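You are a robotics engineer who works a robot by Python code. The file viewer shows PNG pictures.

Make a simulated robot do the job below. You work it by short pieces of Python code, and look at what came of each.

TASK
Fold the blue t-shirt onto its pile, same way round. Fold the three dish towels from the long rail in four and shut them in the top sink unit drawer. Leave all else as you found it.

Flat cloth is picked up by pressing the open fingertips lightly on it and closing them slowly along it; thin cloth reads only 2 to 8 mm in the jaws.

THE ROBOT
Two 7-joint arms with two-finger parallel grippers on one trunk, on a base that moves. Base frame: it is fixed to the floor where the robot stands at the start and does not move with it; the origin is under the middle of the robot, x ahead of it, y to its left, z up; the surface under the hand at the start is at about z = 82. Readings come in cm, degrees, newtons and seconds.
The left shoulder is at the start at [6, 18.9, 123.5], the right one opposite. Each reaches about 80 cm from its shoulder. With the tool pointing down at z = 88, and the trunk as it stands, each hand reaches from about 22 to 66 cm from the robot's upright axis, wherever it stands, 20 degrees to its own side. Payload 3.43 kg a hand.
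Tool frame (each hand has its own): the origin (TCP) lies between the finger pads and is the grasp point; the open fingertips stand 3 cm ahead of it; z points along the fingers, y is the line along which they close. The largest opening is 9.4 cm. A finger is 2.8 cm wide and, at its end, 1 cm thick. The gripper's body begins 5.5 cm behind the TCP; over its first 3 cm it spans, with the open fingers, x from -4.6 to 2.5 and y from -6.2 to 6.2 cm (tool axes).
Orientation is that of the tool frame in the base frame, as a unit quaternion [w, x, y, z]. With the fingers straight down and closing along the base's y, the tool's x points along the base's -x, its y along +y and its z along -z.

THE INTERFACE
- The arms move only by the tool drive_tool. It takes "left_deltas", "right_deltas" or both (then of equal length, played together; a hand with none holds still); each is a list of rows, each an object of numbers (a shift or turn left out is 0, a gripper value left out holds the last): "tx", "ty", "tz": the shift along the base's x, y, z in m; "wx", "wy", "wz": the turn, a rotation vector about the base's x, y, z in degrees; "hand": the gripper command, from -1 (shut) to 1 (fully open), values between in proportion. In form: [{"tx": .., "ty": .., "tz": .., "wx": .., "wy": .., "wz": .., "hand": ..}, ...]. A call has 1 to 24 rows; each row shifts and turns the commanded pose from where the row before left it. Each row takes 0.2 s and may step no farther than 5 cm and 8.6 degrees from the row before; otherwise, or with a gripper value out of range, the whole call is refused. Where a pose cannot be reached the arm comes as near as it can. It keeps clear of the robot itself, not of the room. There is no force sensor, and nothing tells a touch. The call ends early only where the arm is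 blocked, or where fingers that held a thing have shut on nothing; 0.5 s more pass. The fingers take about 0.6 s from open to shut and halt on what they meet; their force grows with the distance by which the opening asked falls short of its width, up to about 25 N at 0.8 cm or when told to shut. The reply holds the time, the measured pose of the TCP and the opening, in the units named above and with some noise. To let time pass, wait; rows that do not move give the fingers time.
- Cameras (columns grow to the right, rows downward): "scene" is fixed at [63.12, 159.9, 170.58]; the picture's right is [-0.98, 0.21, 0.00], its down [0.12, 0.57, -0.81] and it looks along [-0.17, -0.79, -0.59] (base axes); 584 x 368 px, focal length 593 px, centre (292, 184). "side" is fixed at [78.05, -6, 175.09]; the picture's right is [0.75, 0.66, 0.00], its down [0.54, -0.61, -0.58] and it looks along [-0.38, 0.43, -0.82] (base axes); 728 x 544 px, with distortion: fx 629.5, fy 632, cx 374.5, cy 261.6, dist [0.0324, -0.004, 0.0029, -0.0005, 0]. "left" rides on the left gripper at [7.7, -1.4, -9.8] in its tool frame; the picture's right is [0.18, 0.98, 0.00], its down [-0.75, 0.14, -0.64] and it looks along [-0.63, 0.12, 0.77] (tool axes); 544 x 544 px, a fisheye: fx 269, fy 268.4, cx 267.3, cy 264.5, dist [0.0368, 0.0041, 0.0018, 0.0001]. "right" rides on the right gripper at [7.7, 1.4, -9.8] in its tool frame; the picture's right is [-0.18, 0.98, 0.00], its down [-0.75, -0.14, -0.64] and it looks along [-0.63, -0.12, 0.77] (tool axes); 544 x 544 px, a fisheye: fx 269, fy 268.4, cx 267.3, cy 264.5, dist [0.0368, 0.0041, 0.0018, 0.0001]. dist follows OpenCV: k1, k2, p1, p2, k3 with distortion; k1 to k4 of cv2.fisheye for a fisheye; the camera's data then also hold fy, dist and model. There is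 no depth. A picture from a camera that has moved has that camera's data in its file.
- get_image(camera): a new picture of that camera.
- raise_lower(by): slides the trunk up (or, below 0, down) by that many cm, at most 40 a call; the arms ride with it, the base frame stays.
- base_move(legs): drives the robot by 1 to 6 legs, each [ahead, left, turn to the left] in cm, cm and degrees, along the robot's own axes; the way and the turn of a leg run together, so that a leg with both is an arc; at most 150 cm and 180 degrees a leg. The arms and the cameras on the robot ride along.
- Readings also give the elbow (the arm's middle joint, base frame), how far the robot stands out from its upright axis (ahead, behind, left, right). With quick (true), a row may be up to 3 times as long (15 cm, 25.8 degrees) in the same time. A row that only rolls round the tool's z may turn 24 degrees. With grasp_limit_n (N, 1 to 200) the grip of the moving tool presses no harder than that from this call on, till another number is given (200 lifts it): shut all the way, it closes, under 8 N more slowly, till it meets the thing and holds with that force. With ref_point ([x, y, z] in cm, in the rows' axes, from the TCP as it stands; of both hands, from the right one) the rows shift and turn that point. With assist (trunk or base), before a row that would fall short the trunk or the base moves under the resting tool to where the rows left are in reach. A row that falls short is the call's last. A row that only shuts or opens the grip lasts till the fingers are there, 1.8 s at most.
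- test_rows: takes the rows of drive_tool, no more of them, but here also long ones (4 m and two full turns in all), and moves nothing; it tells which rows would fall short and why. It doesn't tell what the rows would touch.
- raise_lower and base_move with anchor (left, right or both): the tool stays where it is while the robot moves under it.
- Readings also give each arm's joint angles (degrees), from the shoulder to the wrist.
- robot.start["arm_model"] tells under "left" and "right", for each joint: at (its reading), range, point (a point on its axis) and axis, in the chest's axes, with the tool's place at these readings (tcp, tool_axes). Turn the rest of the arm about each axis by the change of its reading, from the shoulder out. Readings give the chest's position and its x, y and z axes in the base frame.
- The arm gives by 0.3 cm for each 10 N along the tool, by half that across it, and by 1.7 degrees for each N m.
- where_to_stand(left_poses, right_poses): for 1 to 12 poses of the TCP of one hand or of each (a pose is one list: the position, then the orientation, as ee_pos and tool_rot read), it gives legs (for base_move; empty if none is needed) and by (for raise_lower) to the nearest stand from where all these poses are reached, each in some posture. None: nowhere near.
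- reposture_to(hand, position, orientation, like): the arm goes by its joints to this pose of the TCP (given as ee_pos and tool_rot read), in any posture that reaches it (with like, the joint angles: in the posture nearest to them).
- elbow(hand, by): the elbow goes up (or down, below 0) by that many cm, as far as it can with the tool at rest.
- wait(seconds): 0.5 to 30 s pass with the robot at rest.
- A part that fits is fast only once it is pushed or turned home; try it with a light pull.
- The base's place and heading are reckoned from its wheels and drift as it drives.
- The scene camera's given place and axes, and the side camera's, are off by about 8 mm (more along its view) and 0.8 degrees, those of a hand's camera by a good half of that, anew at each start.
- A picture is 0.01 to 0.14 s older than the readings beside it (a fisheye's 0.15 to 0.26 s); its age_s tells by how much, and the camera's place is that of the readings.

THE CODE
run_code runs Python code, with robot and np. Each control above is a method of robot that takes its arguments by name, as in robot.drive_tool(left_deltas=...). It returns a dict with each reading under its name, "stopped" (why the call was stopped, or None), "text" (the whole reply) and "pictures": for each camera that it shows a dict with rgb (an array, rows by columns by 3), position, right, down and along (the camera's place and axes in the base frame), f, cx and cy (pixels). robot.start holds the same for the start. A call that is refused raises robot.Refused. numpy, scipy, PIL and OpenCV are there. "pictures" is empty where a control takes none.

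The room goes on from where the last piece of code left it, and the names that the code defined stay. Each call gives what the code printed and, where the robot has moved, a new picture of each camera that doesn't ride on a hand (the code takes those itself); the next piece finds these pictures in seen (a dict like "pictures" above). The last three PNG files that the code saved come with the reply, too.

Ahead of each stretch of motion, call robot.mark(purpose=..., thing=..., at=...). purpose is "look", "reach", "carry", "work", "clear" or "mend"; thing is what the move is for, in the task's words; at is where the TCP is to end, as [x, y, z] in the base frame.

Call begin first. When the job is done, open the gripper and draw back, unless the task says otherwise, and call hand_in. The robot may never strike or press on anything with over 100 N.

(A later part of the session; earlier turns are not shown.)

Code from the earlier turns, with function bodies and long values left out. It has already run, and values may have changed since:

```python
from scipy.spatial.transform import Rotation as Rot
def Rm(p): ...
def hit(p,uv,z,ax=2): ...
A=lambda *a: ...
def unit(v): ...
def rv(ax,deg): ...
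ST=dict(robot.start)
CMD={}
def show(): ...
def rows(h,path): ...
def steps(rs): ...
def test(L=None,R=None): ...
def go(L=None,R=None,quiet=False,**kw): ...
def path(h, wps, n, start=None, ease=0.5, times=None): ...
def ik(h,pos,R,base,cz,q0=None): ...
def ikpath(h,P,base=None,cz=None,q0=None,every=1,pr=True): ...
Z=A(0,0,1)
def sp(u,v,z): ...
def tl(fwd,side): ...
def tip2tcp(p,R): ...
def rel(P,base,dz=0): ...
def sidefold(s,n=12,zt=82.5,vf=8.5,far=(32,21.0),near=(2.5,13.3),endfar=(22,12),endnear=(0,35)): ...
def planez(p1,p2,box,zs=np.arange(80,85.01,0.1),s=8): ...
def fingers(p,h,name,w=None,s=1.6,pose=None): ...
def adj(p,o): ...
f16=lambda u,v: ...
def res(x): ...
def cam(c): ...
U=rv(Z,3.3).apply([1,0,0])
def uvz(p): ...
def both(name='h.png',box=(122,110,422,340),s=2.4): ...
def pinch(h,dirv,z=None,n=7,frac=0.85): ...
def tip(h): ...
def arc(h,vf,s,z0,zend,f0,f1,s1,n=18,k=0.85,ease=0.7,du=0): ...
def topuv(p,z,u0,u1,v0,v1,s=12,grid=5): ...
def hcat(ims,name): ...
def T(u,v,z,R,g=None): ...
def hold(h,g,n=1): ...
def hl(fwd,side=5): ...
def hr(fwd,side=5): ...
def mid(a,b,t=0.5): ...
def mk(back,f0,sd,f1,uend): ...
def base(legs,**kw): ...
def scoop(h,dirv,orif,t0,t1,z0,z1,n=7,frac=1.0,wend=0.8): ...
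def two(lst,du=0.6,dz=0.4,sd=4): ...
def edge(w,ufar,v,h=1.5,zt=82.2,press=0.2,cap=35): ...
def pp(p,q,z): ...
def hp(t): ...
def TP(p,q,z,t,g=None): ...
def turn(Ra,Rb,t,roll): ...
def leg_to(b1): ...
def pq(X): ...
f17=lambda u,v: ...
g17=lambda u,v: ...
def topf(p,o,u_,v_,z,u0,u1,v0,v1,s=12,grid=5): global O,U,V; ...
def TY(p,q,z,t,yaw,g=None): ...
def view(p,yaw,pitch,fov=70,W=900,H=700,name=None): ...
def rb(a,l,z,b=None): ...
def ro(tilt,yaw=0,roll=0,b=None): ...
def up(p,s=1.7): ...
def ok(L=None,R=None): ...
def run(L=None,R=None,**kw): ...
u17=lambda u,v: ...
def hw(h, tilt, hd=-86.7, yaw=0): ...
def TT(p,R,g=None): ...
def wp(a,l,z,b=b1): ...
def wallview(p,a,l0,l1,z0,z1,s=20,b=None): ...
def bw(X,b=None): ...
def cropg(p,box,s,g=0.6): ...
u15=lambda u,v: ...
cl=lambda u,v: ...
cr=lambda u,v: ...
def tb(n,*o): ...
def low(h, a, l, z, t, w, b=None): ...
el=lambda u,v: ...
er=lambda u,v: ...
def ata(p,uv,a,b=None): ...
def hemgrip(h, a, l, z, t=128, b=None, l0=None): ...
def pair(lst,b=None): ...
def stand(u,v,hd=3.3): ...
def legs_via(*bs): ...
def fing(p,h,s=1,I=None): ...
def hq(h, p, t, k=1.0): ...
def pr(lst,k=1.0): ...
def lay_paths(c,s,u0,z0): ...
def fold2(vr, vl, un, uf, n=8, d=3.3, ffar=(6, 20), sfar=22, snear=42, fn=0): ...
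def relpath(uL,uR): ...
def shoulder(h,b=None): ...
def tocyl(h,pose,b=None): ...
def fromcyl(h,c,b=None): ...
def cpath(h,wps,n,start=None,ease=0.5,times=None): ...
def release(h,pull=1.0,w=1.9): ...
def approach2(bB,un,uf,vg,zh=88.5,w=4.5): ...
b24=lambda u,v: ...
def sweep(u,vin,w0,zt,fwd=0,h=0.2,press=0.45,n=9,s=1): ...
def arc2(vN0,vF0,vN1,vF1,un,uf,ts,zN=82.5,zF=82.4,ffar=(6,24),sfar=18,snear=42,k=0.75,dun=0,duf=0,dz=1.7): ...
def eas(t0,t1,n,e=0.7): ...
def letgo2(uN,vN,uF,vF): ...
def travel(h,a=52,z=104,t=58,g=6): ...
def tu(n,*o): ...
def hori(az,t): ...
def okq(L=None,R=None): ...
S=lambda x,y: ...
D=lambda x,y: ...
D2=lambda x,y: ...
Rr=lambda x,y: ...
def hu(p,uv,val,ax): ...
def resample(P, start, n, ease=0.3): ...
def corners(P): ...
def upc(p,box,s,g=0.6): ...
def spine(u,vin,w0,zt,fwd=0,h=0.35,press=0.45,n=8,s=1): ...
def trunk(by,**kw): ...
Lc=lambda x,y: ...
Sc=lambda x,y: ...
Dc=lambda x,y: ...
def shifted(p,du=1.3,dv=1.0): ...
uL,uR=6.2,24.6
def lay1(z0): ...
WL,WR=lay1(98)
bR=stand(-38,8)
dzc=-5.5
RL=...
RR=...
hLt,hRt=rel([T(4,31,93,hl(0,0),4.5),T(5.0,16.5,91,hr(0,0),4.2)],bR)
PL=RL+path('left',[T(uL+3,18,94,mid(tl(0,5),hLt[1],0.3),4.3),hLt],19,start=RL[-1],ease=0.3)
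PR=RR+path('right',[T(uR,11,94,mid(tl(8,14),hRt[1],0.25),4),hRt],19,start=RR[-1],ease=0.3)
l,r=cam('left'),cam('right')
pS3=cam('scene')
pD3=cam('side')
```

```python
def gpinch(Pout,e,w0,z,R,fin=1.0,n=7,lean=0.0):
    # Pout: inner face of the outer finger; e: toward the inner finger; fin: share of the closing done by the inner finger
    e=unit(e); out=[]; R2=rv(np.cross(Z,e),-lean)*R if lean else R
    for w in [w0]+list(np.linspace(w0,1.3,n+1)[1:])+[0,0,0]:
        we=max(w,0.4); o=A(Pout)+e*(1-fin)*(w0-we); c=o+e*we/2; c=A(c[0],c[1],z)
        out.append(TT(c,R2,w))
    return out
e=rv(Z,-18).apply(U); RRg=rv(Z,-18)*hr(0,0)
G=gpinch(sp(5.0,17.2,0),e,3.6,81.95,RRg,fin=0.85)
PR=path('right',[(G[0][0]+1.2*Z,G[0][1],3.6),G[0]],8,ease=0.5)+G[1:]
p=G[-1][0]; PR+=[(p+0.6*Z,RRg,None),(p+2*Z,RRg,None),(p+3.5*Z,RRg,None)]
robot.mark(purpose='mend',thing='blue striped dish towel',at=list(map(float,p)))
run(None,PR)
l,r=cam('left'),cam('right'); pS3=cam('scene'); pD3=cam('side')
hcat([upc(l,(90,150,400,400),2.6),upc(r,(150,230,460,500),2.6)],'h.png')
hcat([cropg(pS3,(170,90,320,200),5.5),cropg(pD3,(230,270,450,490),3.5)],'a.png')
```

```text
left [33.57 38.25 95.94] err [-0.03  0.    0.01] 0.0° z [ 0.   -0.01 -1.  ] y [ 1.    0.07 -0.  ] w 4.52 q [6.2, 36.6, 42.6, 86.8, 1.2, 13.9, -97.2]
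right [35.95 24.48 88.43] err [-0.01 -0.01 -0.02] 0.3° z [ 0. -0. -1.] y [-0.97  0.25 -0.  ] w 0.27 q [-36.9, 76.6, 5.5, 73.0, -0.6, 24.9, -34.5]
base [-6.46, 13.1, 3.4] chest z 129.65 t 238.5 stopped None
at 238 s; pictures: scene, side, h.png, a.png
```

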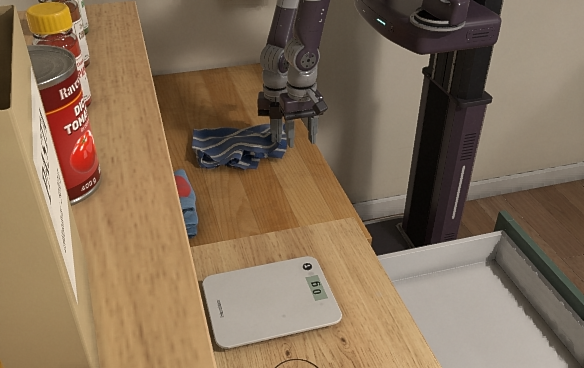

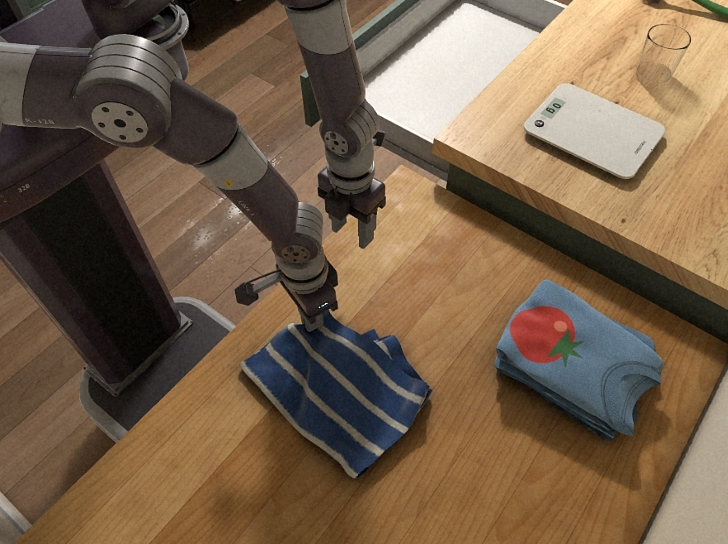

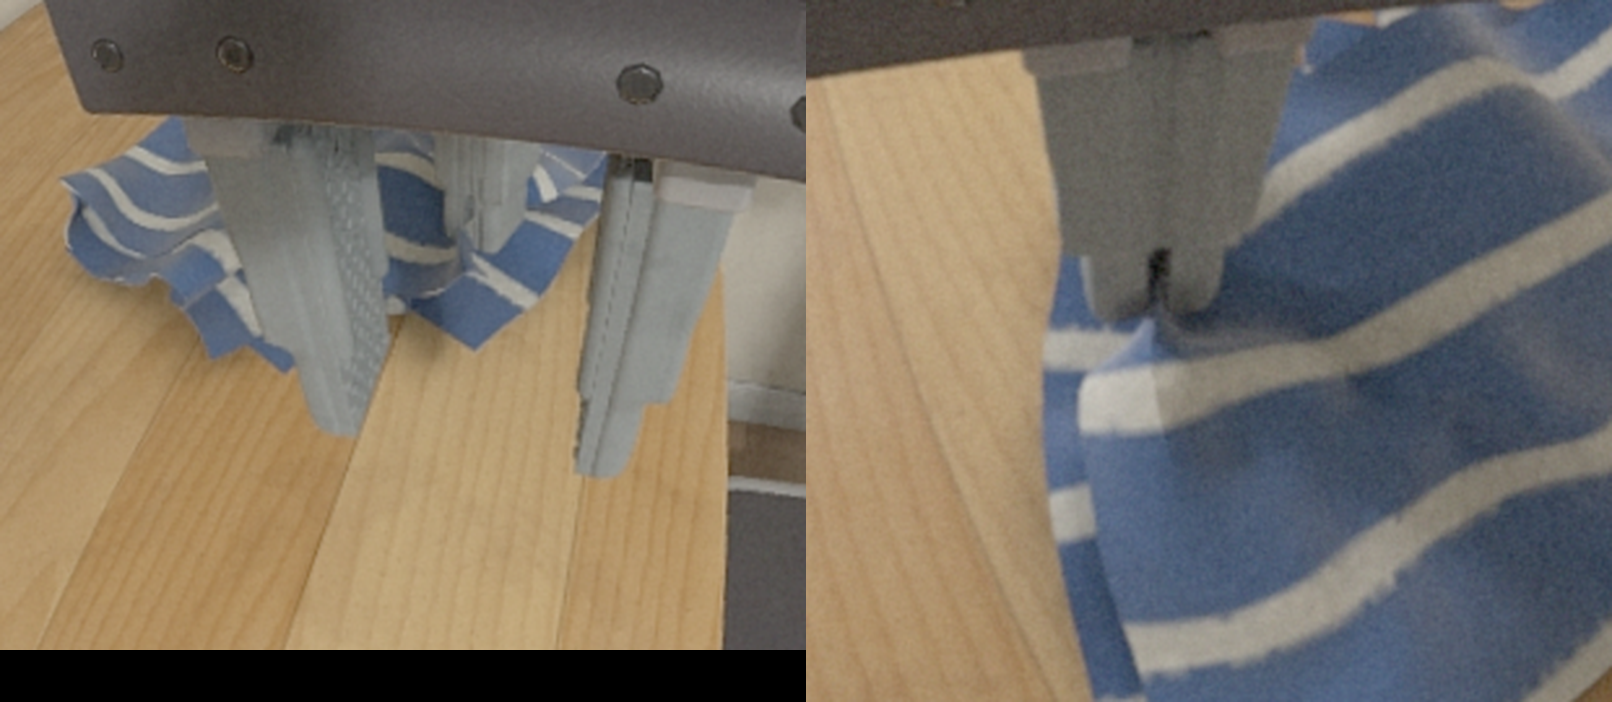

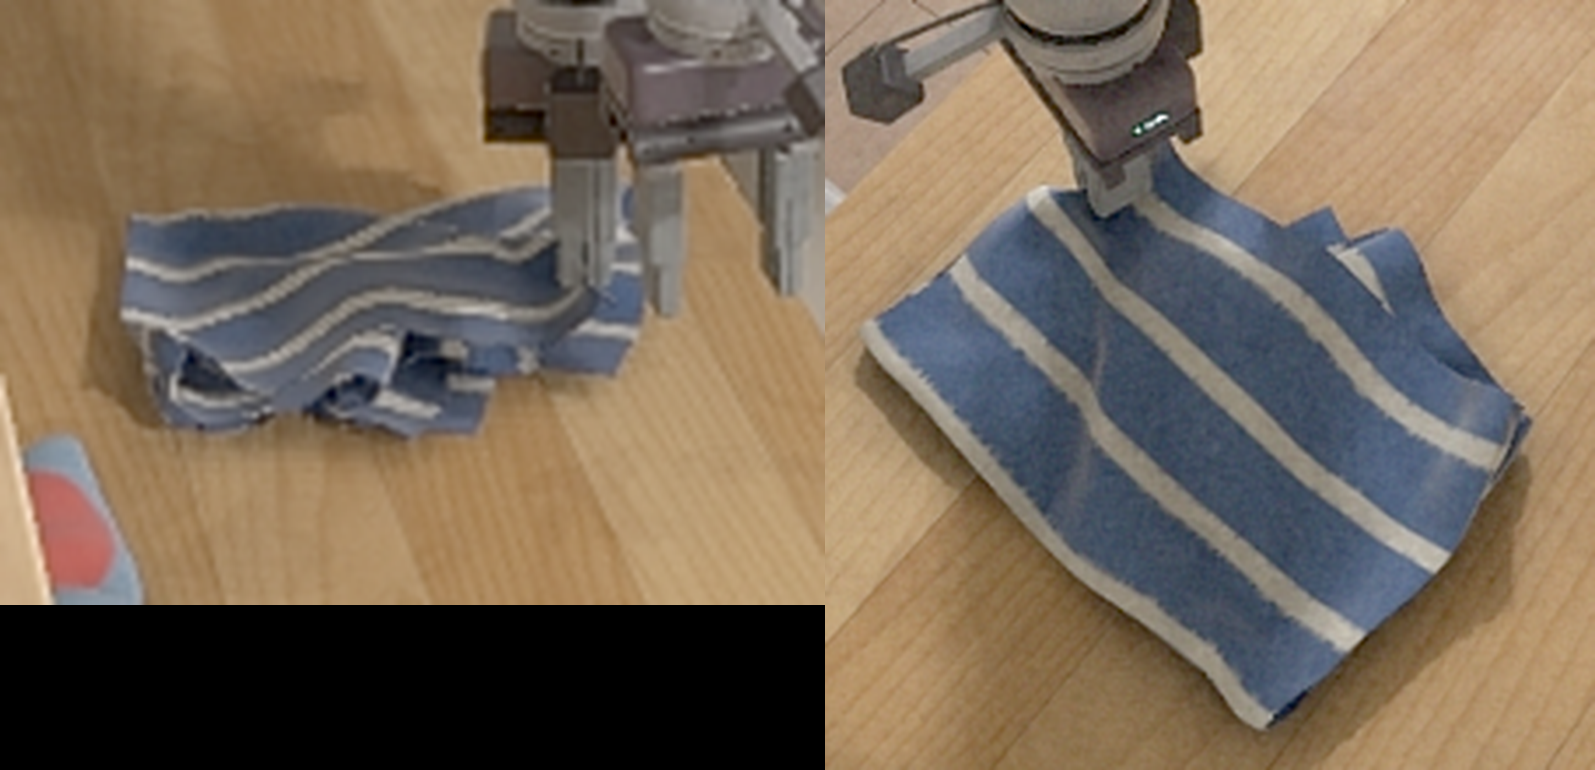

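```python
Lc=lambda x,y:(543-(90+(x+.5)/2.6-.5),543-(150+(y+.5)/2.6-.5))
print(uvz(hit(l,[Lc(476,350),Lc(533,305),Lc(572,240),Lc(405,305)],82.4)).round(1))
t0=uvz(tip('right')); print(t0)
PR=[];
for s in eas(0,1,24,0.2):
    a=np.radians(15+(135-15)*s); R_=rv(Z,-18-162*s)*hr(0,0)
    PR.append(T(t0[0]-1.5*np.sin(np.pi*s)+0*s,3.8+13.7*np.cos(a)*(1-0.03*s),82+13.3*np.sin(a),R_))
print(uvz([x[0] for x in PR[::4]]).round(1))
RLg=rv(Z,-22)*hl(0,0)
PL=hold('left',None,12)+path('left',[T(6.5,18.5,88.5,RLg,3.8)],12)
robot.mark(purpose='mend',thing='blue striped dish towel',at=list(map(float,PR[-1][0])))
run(PL,PR)
l,r=cam('left'),cam('right'); pS3=cam('scene'); pD3=cam('side')
hcat([up(l,1.5),up(r,1.5)],'h.png')
hcat([topuv(l,82.4,-4,26,0,30,s=22),cropg(pD3,(170,270,450,544),3)],'a.png')
```

```text
[[ 6.1 21.  82.4]
 [ 4.1 18.  82.4]
 [ 2.8 13.3 82.4]
 [ 9.7 19.1 82.4]]
[ 5.65 16.99 85.45]
[[ 5.5 16.7 89.3]
 [ 4.9 14.8 92.9]
 [ 4.3 11.1 96.2]
 [ 4.2  5.9 98.1]
 [ 4.6  0.6 97.9]
 [ 5.2 -3.4 96.2]]
left [36.72 26.07 91.54] err [-0.    0.03  0.04] 0.3° z [-0.  0. -1.] y [ 0.95 -0.32 -0.  ] w 3.91 q [-12.7, 48.8, 39.5, 75.6, -0.7, 16.1, -99.0]
right [37.2   1.82 94.37] err [-0.06 -0.12 -0.03] 0.1° z [ 0. -0. -1.] y [1.   0.06 0.  ] w 0.27 q [-7.9, 53.3, 17.9, 98.6, -0.8, 10.0, 98.9]
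base [-6.45, 13.1, 3.4] chest z 129.64 t 244.4 stopped None
at 244 s; pictures: scene, side, h.png, a.png
```

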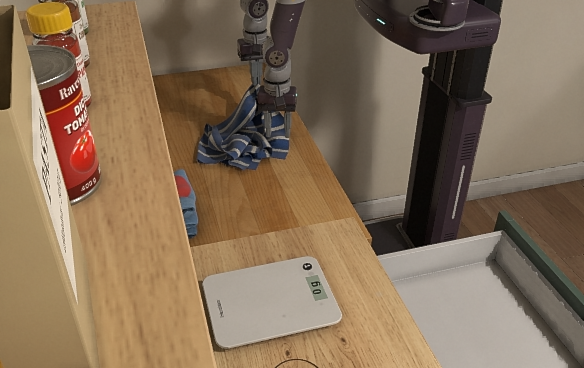

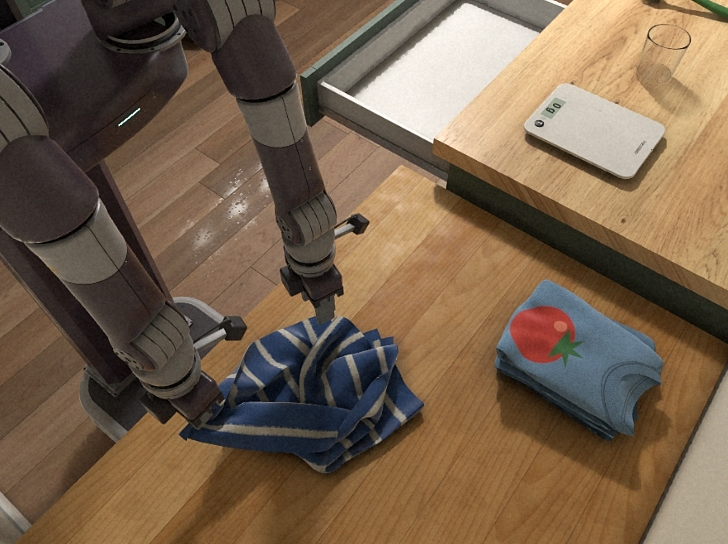

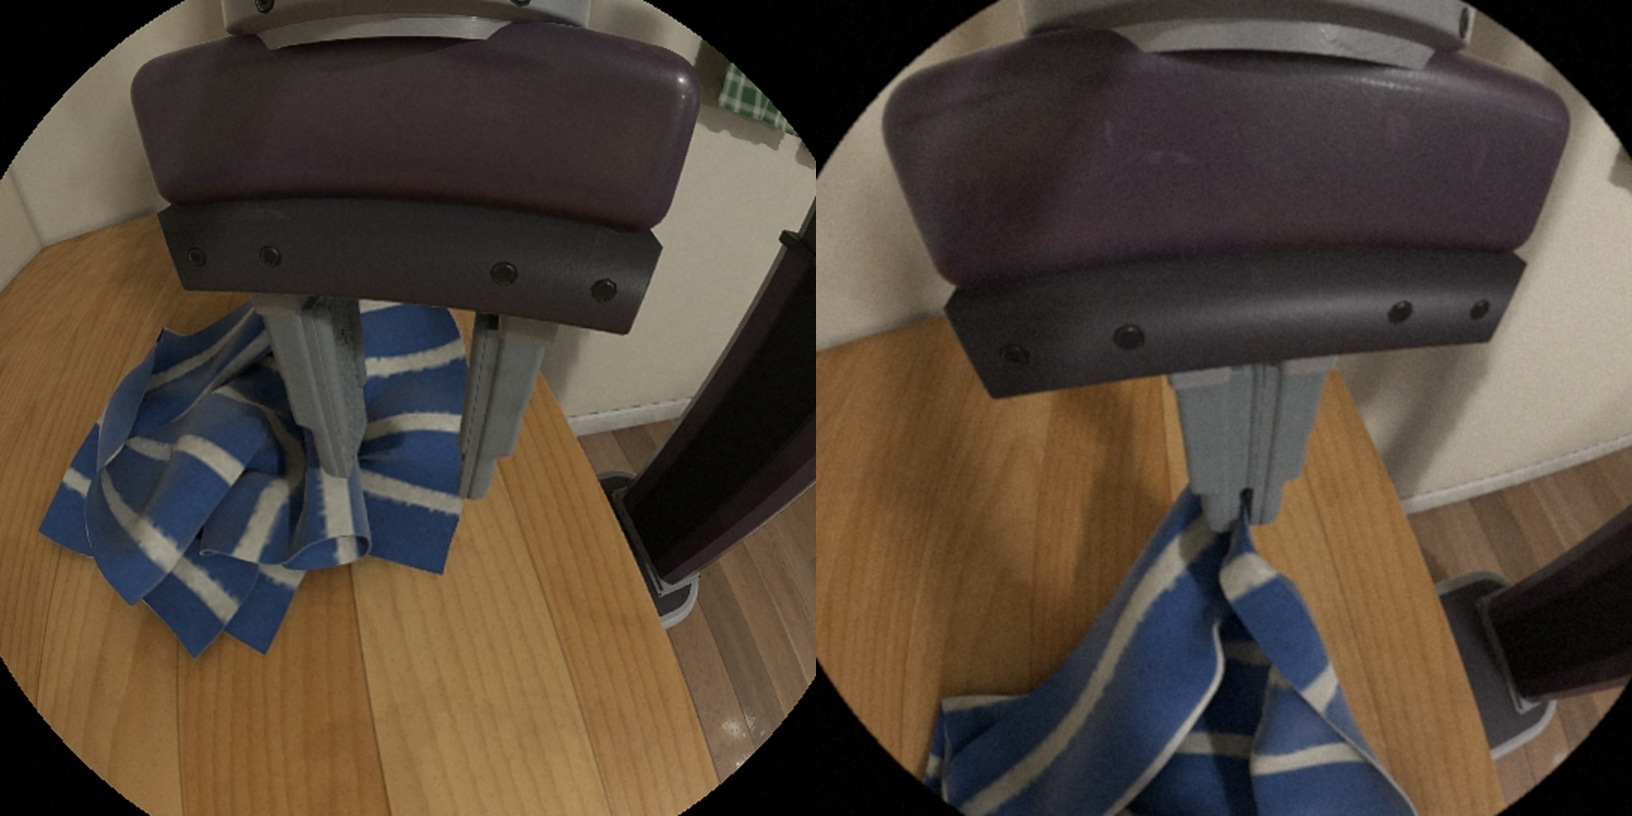

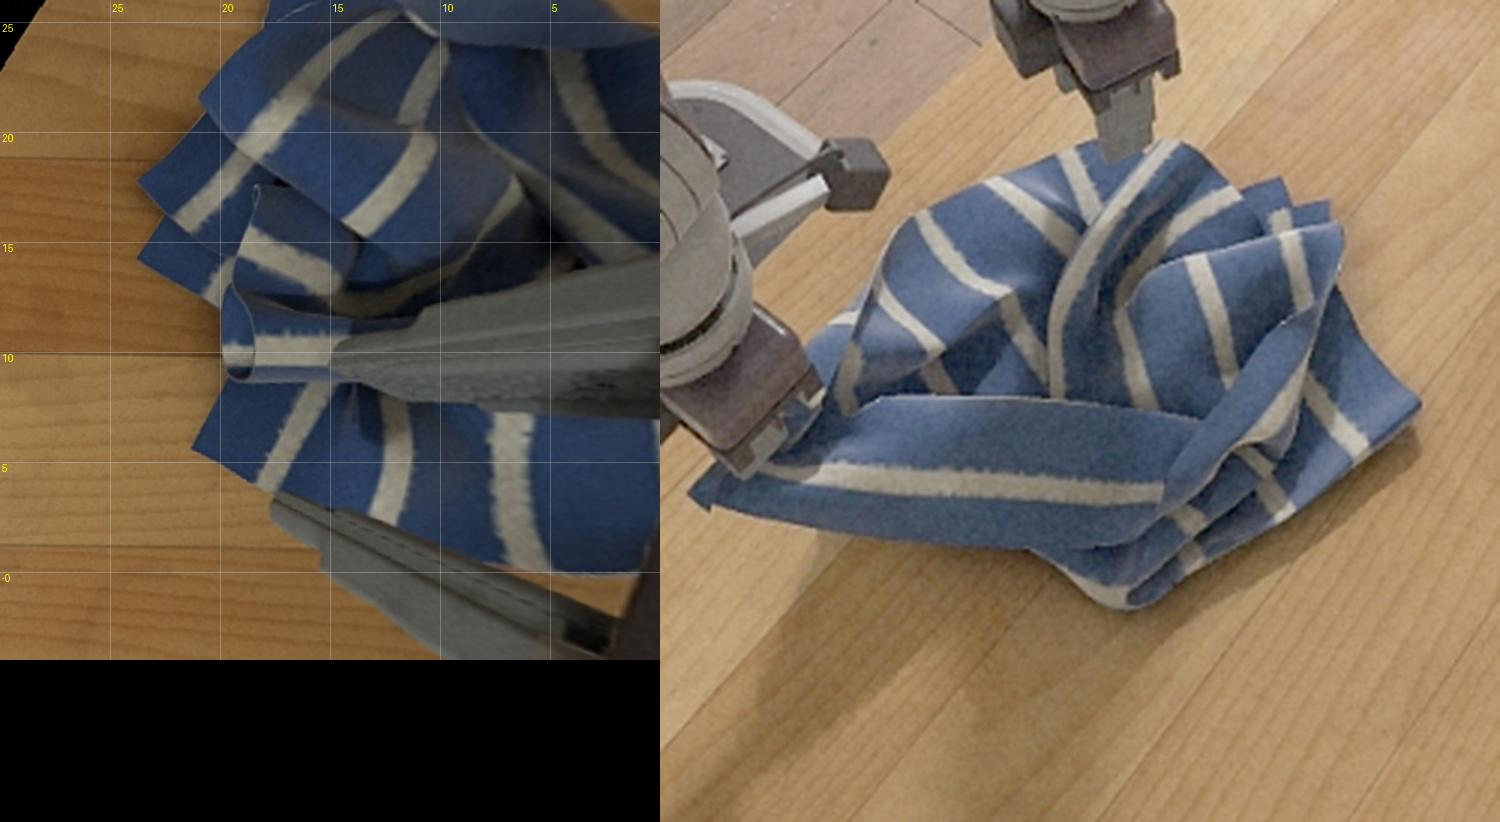

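```python
e=rv(Z,-26).apply(U); RLg=rv(Z,-26)*hl(0,0)
G=gpinch(sp(4.5,19.2,0)-0.4*e,e,3.4,82.05,RLg,fin=0.3,lean=0.8)
print(uvz(G[0][0]),G[0][1].as_matrix()[:,2])
PL=path('left',[(G[0][0]+1.2*Z,G[0][1],3.4),G[0]],7,ease=0.5)+G[1:]
p,R_=G[-1][:2]; PL+=[(p+0.6*Z,R_,None),(p+2*Z,R_,None),(p+4.5*Z,R_,None),(p+7*Z,R_,None)]
robot.mark(purpose='mend',thing='blue striped dish towel',at=list(map(float,p)))
run(PL)
l,r=cam('left'),cam('right'); pS3=cam('scene'); pD3=cam('side')
hcat([upc(l,(90,200,400,470),2.6),upc(r,(150,260,460,530),2.6)],'h.png')
```

```text
[ 5.63 18.65 85.05] [ 0.01 -0.01 -1.  ]
left [36.39 25.94 92.03] err [-0.01  0.03 -0.02] 0.4° z [ 0.02 -0.   -1.  ] y [ 0.92 -0.39  0.02] w 0.0 q [-12.9, 46.8, 40.3, 77.7, 0.1, 13.9, -103.4]
right [37.19  1.82 94.39] err [-0.07 -0.12 -0.01] 0.1° z [ 0. -0. -1.] y [1.   0.06 0.  ] w 0.27 q [-7.9, 53.3, 17.9, 98.6, -0.8, 10.0, 98.9]
base [-6.45, 13.1, 3.4] chest z 129.64 t 249.4 stopped None
at 249 s; pictures: scene, side, h.png
```

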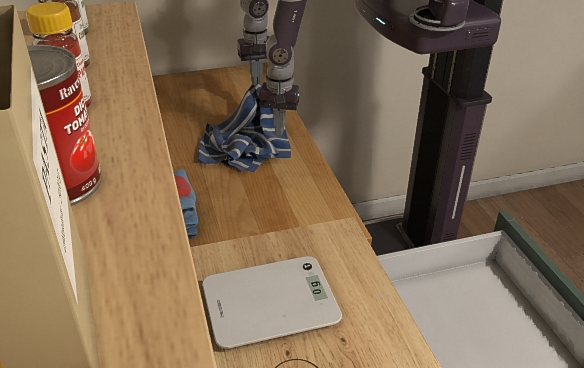

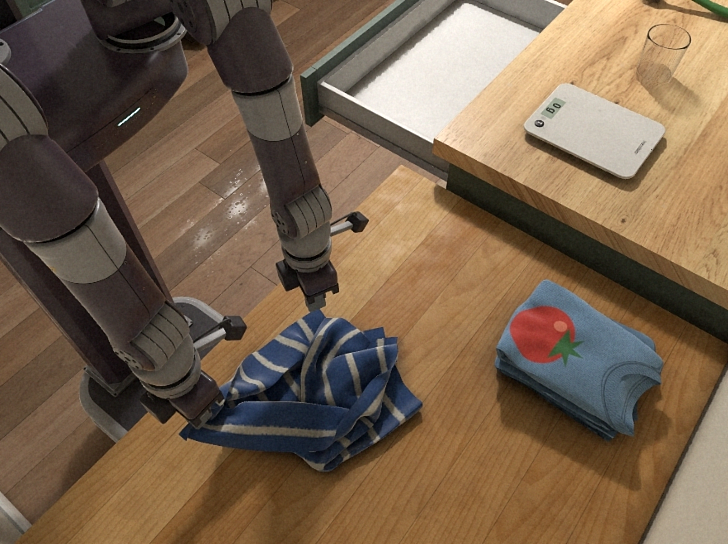

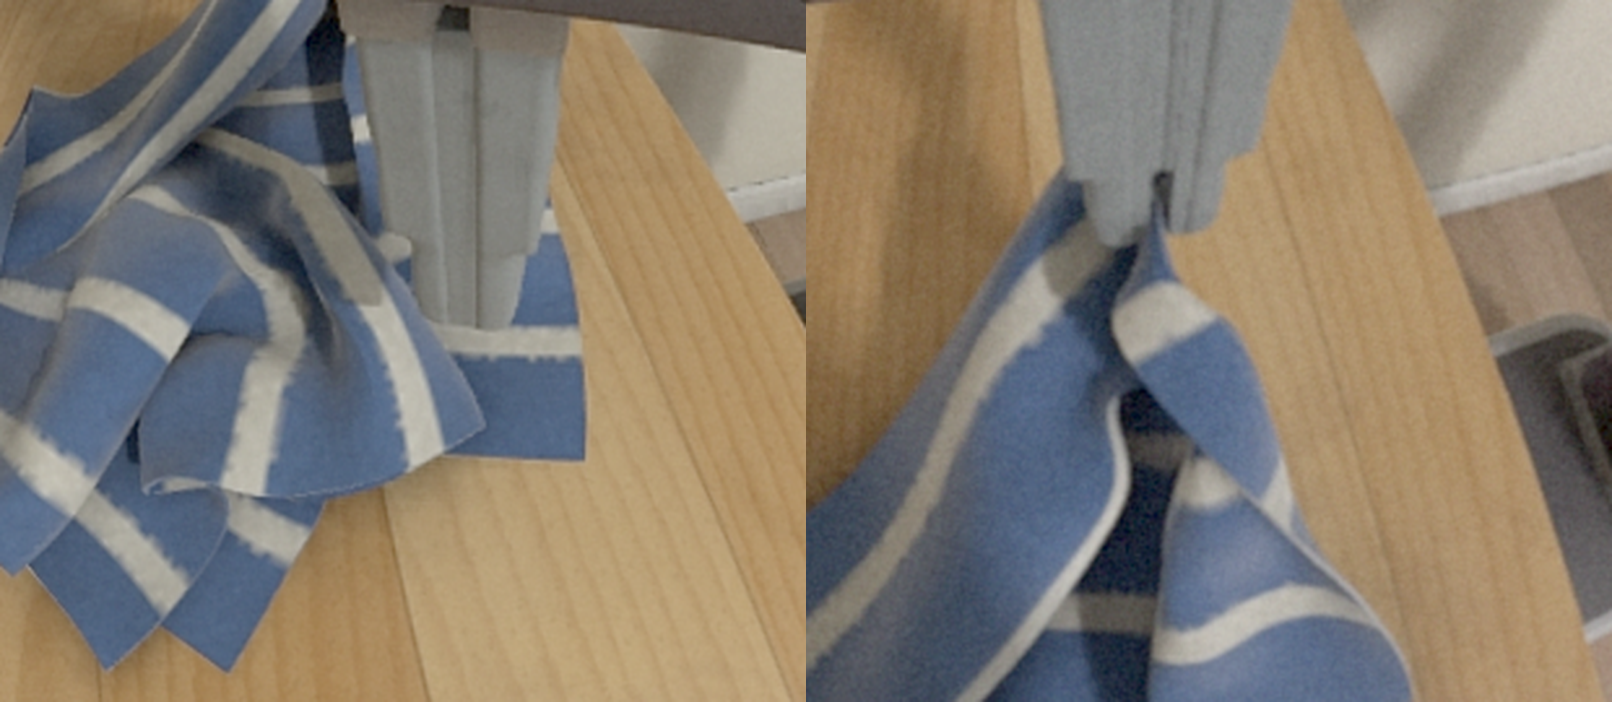

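```python
Lc=lambda x,y:(543-(90+(x+.5)/2.6-.5),543-(200+(y+.5)/2.6-.5))
print(uvz(hit(l,[Lc(585,460),Lc(582,340),Lc(555,215),Lc(450,455)],82.4)).round(1))
for z in (83,84,85,86): print(z,uvz(hit(l,[Lc(485,428),Lc(430,325)],z)).round(1).tolist())
hcat([cropg(pS3,(200,100,310,190),7),cropg(pD3,(260,280,400,390),6)],'a.png')
```

```text
[[ 4.  21.1 82.4]
 [ 2.8 17.4 82.4]
 [ 1.9 12.4 82.4]
 [ 7.6 19.8 82.4]]
83 [[6.5, 19.5, 83.0], [7.2, 15.9, 83.0]]
84 [[6.6, 19.9, 84.0], [7.2, 16.4, 84.0]]
85 [[6.7, 20.3, 85.0], [7.3, 17.0, 85.0]]
86 [[6.8, 20.7, 86.0], [7.4, 17.6, 86.0]]
at 249 s; pictures: a.png
```

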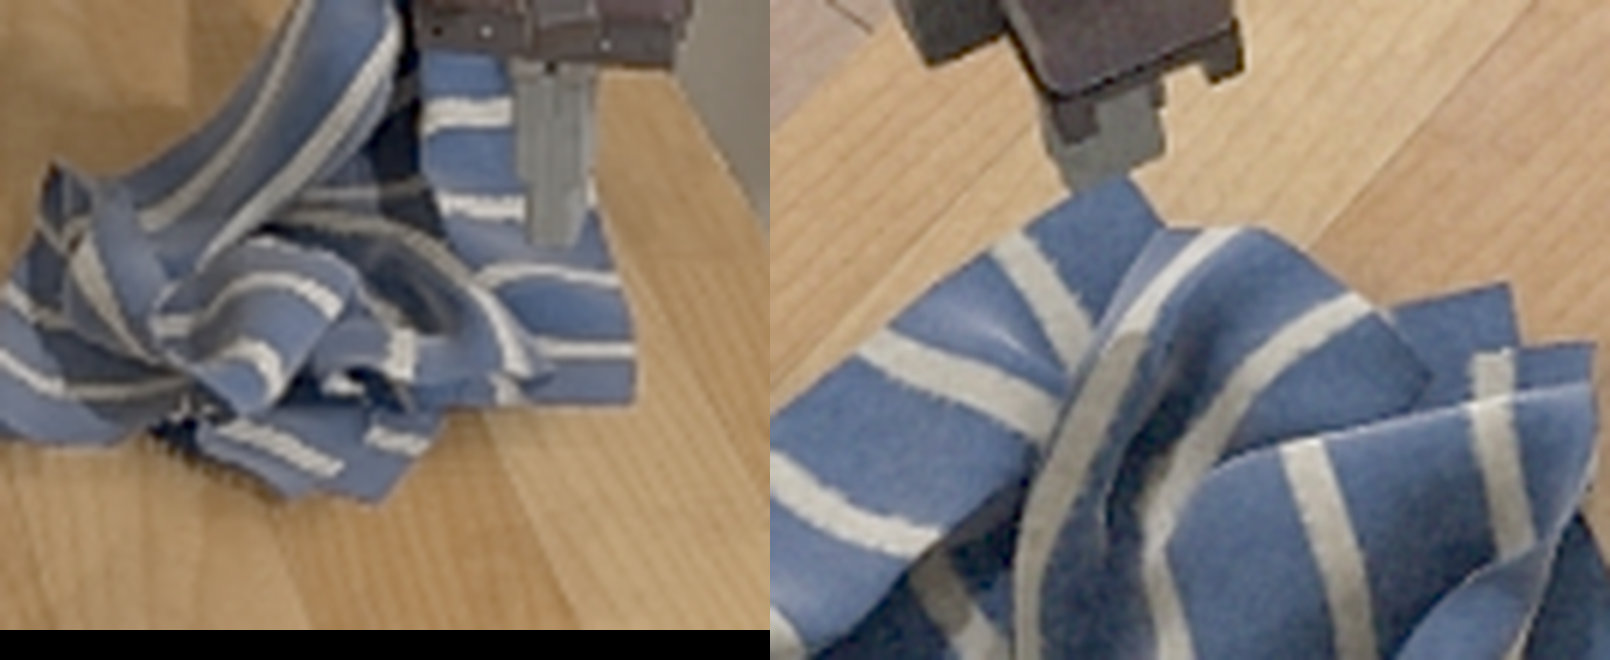

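```python
e=rv(Z,-18).apply(U); RLg=rv(Z,-18)*hl(0,0)
G=gpinch(sp(3.3,18.8,0)+0.15*e,e,3.2,82.05,RLg,fin=0.8)
p0=G[0][0]
PL=path('left',[(p0-2.5*e+3.5*Z,RLg,3.2),(p0-2.4*e+1.1*Z,RLg,3.2)],6,ease=0.4)
PL+=[(p0-1.5*e+0.9*Z,RLg,None),(p0-0.3*e+0.9*Z,RLg,None),(p0+0.5*e+0.85*Z,RLg,None),(p0+0.2*e+0.5*Z,RLg,None),G[0]]+G[1:]
robot.mark(purpose='mend',thing='blue striped dish towel',at=list(map(float,G[-1][0])))
run(PL)
l=cam('left'); upc(l,(90,200,400,470),3).save('h.png')
```

```text
left [34.58 25.9  85.39] err [ 0.19 -0.03  0.34] 0.7° z [ 0.01  0.   -1.  ] y [ 0.97 -0.25  0.01] w 0.0 q [-13.5, 57.9, 41.5, 70.9, -1.3, 8.9, -93.2]
right [37.18  1.81 94.38] err [-0.08 -0.13 -0.02] 0.1° z [ 0. -0. -1.] y [1.   0.06 0.  ] w 0.27 q [-7.9, 53.3, 17.9, 98.5, -0.8, 10.0, 98.9]
base [-6.45, 13.1, 3.4] chest z 129.66 t 255.2 stopped None
at 255 s; pictures: scene, side, h.png
```

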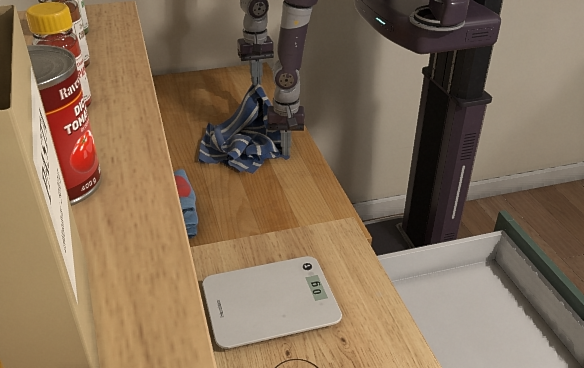

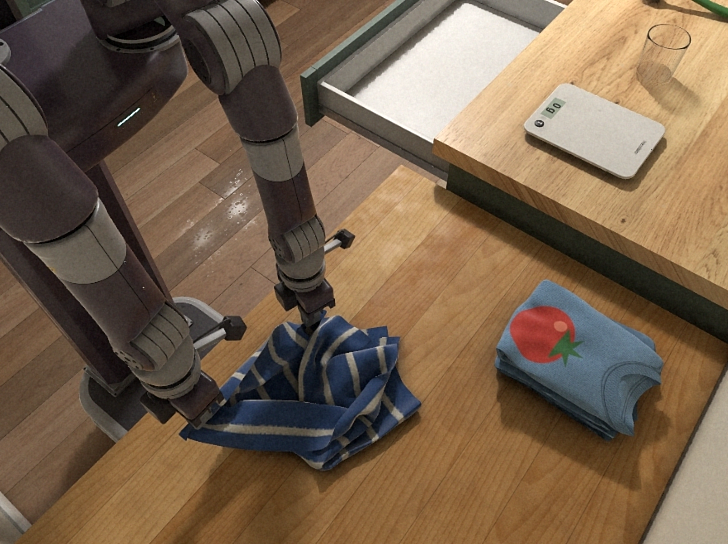

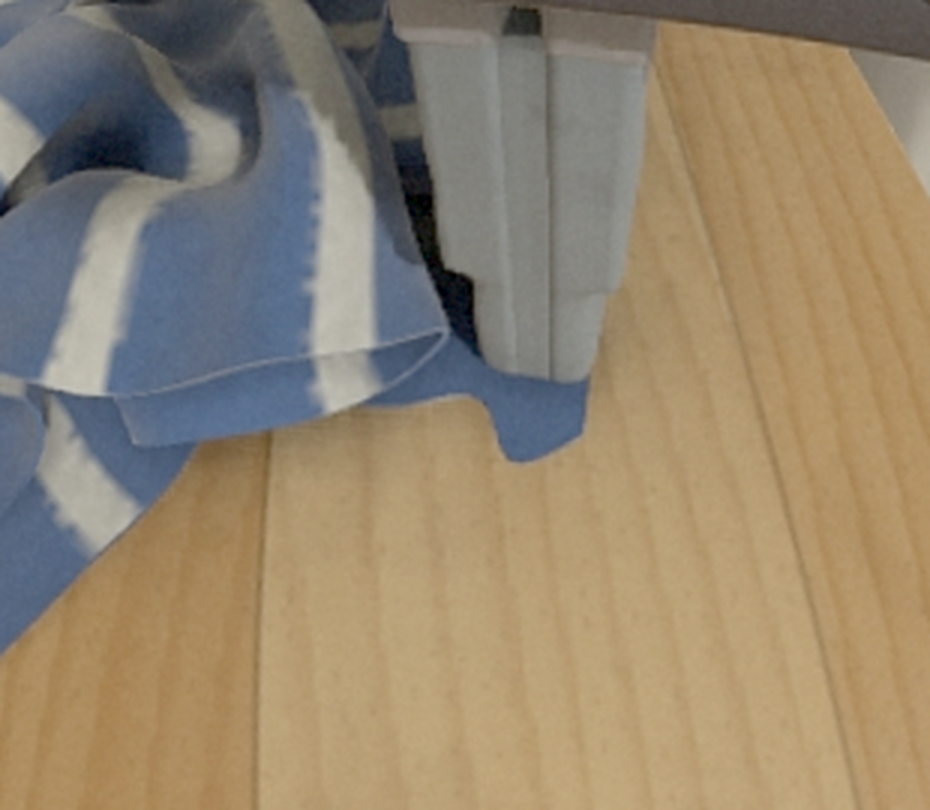

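```python
p=CMD['left'][0]
PL=[(p+0.6*Z,RLg,None),(p+1.2*Z,RLg,None),(p+1.3*Z+0.5*e,RLg,1.6),(p+1.3*Z+1.2*e,RLg,3.2),(p+1.3*Z+1.8*e,RLg,4.8)]
robot.mark(purpose='mend',thing='blue striped dish towel',at=list(map(float,PL[-1][0])))
run(PL)
l=cam('left'); pS3=cam('scene'); hcat([upc(l,(90,200,400,470),3),cropg(pS3,(220,100,320,190),7)],'h.png'); print(uvz(tip('left')))
```

```text
left [36.16 25.49 86.4 ] err [0.03 0.02 0.05] 0.3° z [-0.  0. -1.] y [ 0.97 -0.26 -0.  ] w 4.76 q [-13.7, 58.1, 39.2, 69.5, -1.0, 13.1, -93.7]
right [37.2   1.83 94.41] err [-0.06 -0.11  0.01] 0.1° z [ 0. -0. -1.] y [1.   0.06 0.  ] w 0.27 q [-7.9, 53.2, 17.9, 98.6, -0.8, 10.0, 99.0]
base [-6.45, 13.1, 3.4] chest z 129.65 t 256.8 stopped None
[ 5.88 17.96 83.35]
at 257 s; pictures: scene, side, h.png
```

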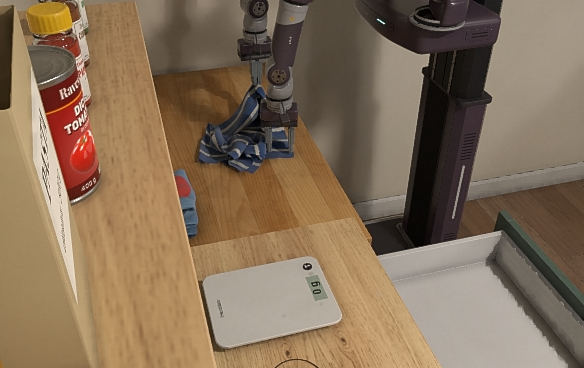

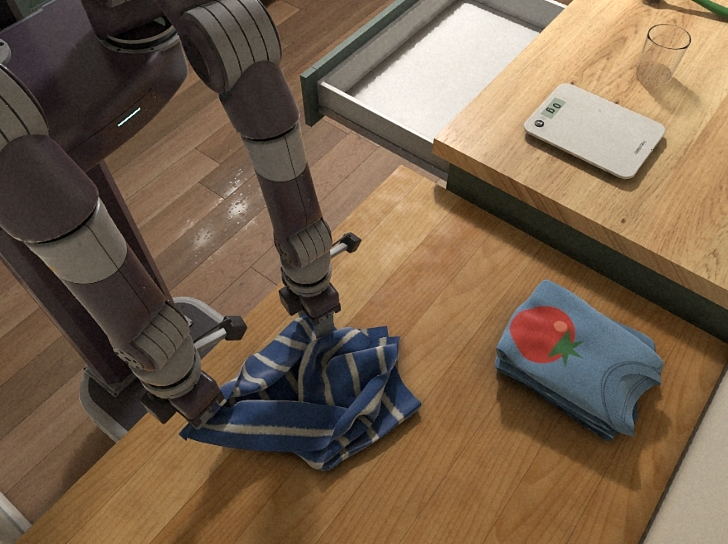

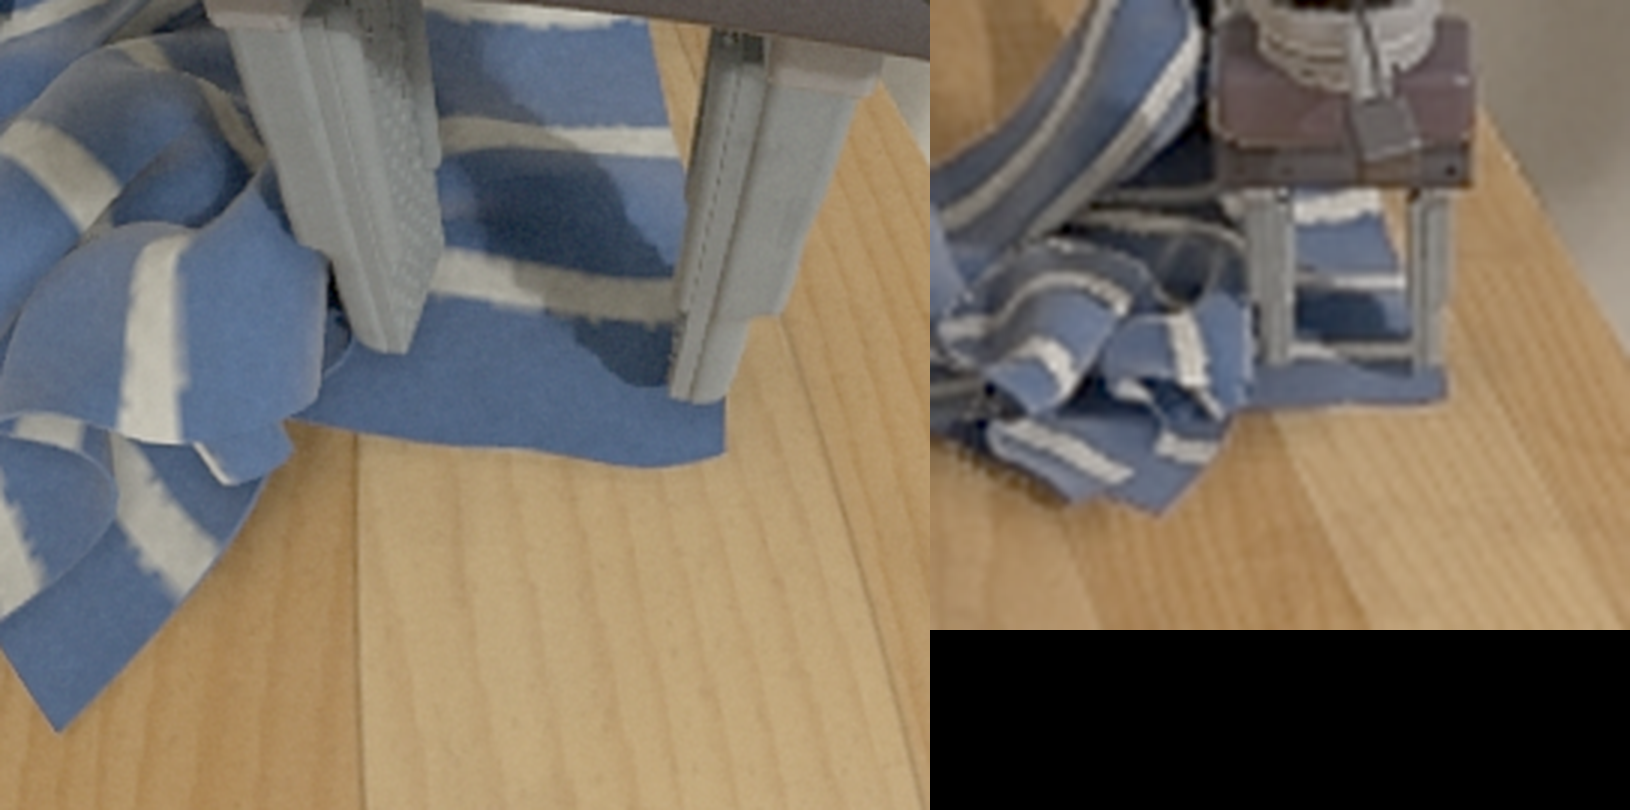

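```python
Lc=lambda x,y:(543-(90+(x+.5)/3-.5),543-(200+(y+.5)/3-.5))
c=uvz(hit(l,[Lc(725,452),Lc(680,140),Lc(370,432)],82.4)); print(c.round(1))
Pout=tip('left')-e*2.4; print('outer face from hem',(Pout-sp(*c[0]))@e, 'from side edge',(Pout-sp(*c[0]))@np.cross(Z,e))
Pout=Pout-e*max(0,(Pout-sp(*c[0]))@e-0.55)
G=gpinch(Pout,e,4.8,82.22,RLg,fin=0.5,n=10)
PL=[(G[0][0]+0.4*Z,RLg,None),G[0],G[0]]+G[1:]
robot.mark(purpose='mend',thing='blue striped dish towel',at=list(map(float,G[-1][0])))
run(PL)
l=cam('left'); upc(l,(90,200,400,470),3).save('h.png')
```

```text
[[ 3.1 20.8 82.4]
 [ 2.1 12.6 82.4]
 [ 9.5 19.5 82.4]]
outer face from hem 1.1058762037845256 from side edge -1.8033052049157747
left [35.74 25.64 85.41] err [0.14 0.03 0.19] 0.2° z [ 0.  0. -1.] y [ 0.97 -0.26  0.  ] w 0.37 q [-13.6, 59.6, 39.6, 68.8, -1.0, 11.7, -93.7]
right [37.2   1.82 94.4 ] err [-0.06 -0.12 -0.  ] 0.1° z [ 0. -0. -1.] y [1.   0.06 0.  ] w 0.27 q [-7.9, 53.3, 17.9, 98.5, -0.8, 10.1, 99.0]
base [-6.45, 13.1, 3.4] chest z 129.65 t 267.0 stopped None
at 267 s; pictures: scene, side, h.png
```

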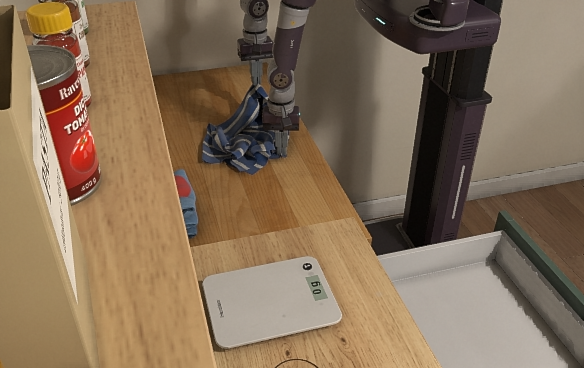

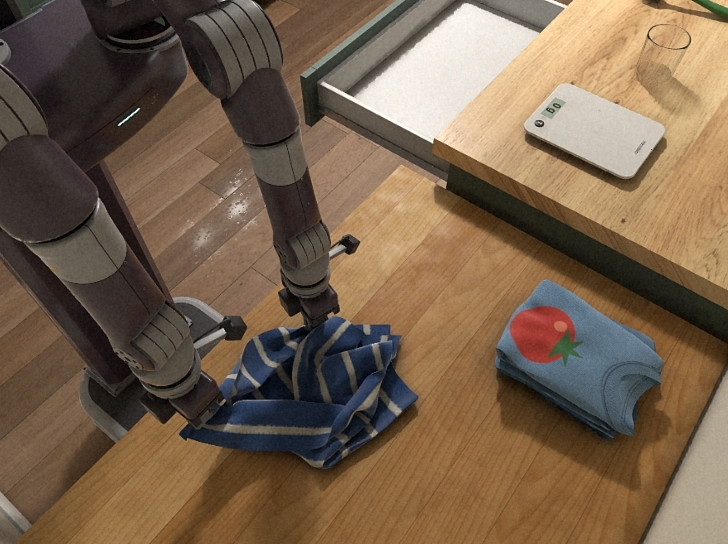

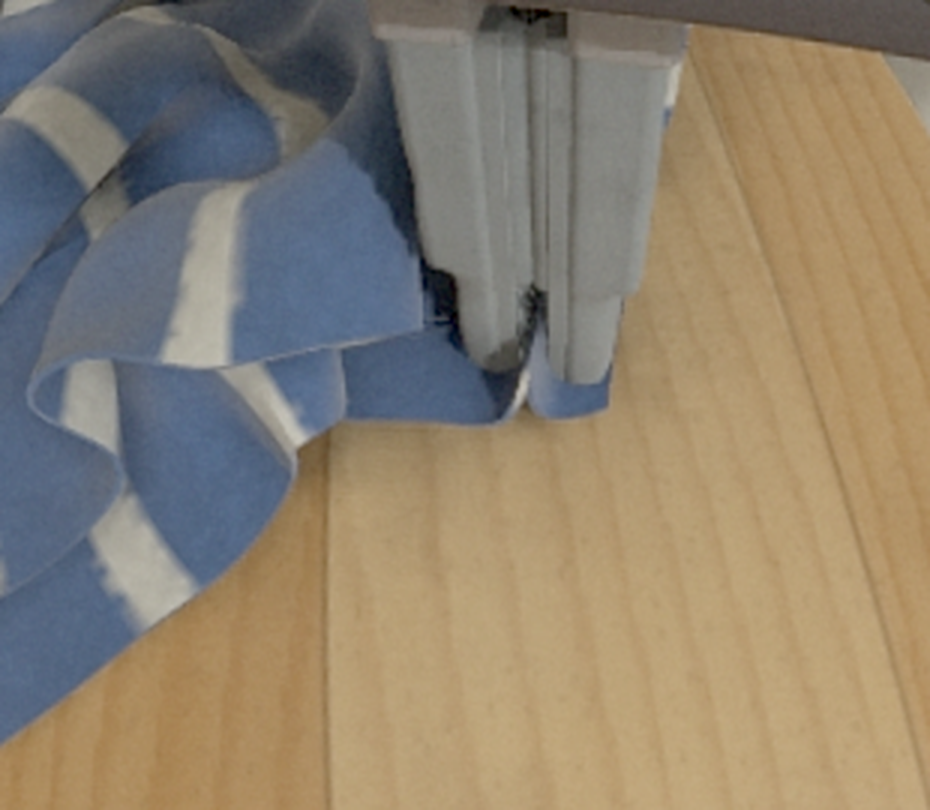

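```python
def hq2(h,p,t,roll,k=1.0,b=None):
    b=ST['robot x, y, heading'] if b is None else b
    sh=rb(5.8,18.85 if h=='left' else -18.85,0,b); d=A(p)-sh
    az=np.degrees(np.arctan2(d[1],d[0])); az=(az-b[2]+180)%360-180
    return ro(t,k*az,roll,b)*Rot.from_rotvec([0,0,np.radians(k*az*np.cos(np.radians(t)))])
ROLL={'left':-90,'right':-90}
def pr2(lst,k=1.0,dzl=0.0):
    L=[];R=[]
    for u,c,s,z,t,*e in lst:
        du=e[0] if e else 0
        pl=sp(u+du,c+s/2,z+0.2+dzl); pr_=sp(u-du,c-s/2,z-0.2-dzl)
        L.append(TT(pl,hq2('left',pl,t,ROLL['left'],k))); R.append(TT(pr_,hq2('right',pr_,t,ROLL['right'],k)))
    return L,R
WL,WR=pr2([(4.5,7,27,97,2),(1,8,30.5,117.5,15)],dzl=-0.5)
print(np.degrees((WL[0][1]*CMD['left'][1].inv()).magnitude()),np.degrees((WR[0][1]*CMD['right'][1].inv()).magnitude()))
p,R_=CMD['left']
PL=[(p+0.5*Z,R_,None),(p+1.5*Z,R_,None)]; PL+=path('left',WL,18,start=PL[-1],ease=0.4)
PR=hold('right',None,2)+path('right',WR,18,ease=0.4,times=[0.42,1])
print(ok(PL,PR)); ikpath('left',PL,every=5); _=ikpath('right',PR,every=5)
```

```text
18.203074770831797 2.002705241678169
True
l 0 [35.6 25.6 85.7] q [-13.  59.  39.  69.   0.  12. -95.] e 0.00 elb [ 27.  27. 132.] wr [ 36.  26. 106.]
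l 5 [35.3 26.6 92.1] q [-12.  46.  41.  79.   0.  13. -89.] e 0.00 elb [ 25.  28. 138.] wr [ 35.  27. 113.]
l 10 [ 34.   28.5 103.5] q [ -9.  23.  41.  96.  -0.  15. -80.] e 0.00 elb [ 20.  30. 148.] wr [ 32.  29. 124.]
l 15 [ 31.6  30.  114.8] q [ -7.   0.  36. 112.  -0.  20. -83.] e 0.00 elb [ 11.  31. 156.] wr [ 28.  30. 135.]
l 19 [ 30.2  30.5 120.1] q [ -6.  -9.  33. 117.   0.  24. -84.] e 0.00 elb [  5.  32. 159.] wr [ 25.  31. 140.]
r 0 [37.3  1.9 94.4] q [-8. 54. 18. 98. -0. 11. 98.] e 0.00 elb [ 29.   0. 141.] wr [ 37.   2. 115.]
r 5 [37.   1.5 95.9] q [ -7.  51.  18. 100.  -0.  10.  98.] e 0.00 elb [ 28.  -0. 142.] wr [ 37.   1. 116.]
r 10 [ 35.7   0.8 102.1] q [ -7.  38.  18. 111.  -0.   9.  97.] e 0.00 elb [ 25.  -1. 148.] wr [ 34.   1. 123.]
r 15 [ 33.4   0.2 113.6] q [ -6.  16.  14. 126.  -0.  12.  96.] e 0.00 elb [ 15.  -3. 157.] wr [ 29.  -1. 134.]
r 19 [ 31.9  -0.1 120.7] q [ -6.   4.   9. 131.  -0.  21.  96.] e 0.00 elb [  8.  -4. 160.] wr [ 27.  -1. 140.]
at 267 s; pictures: scene, side
```

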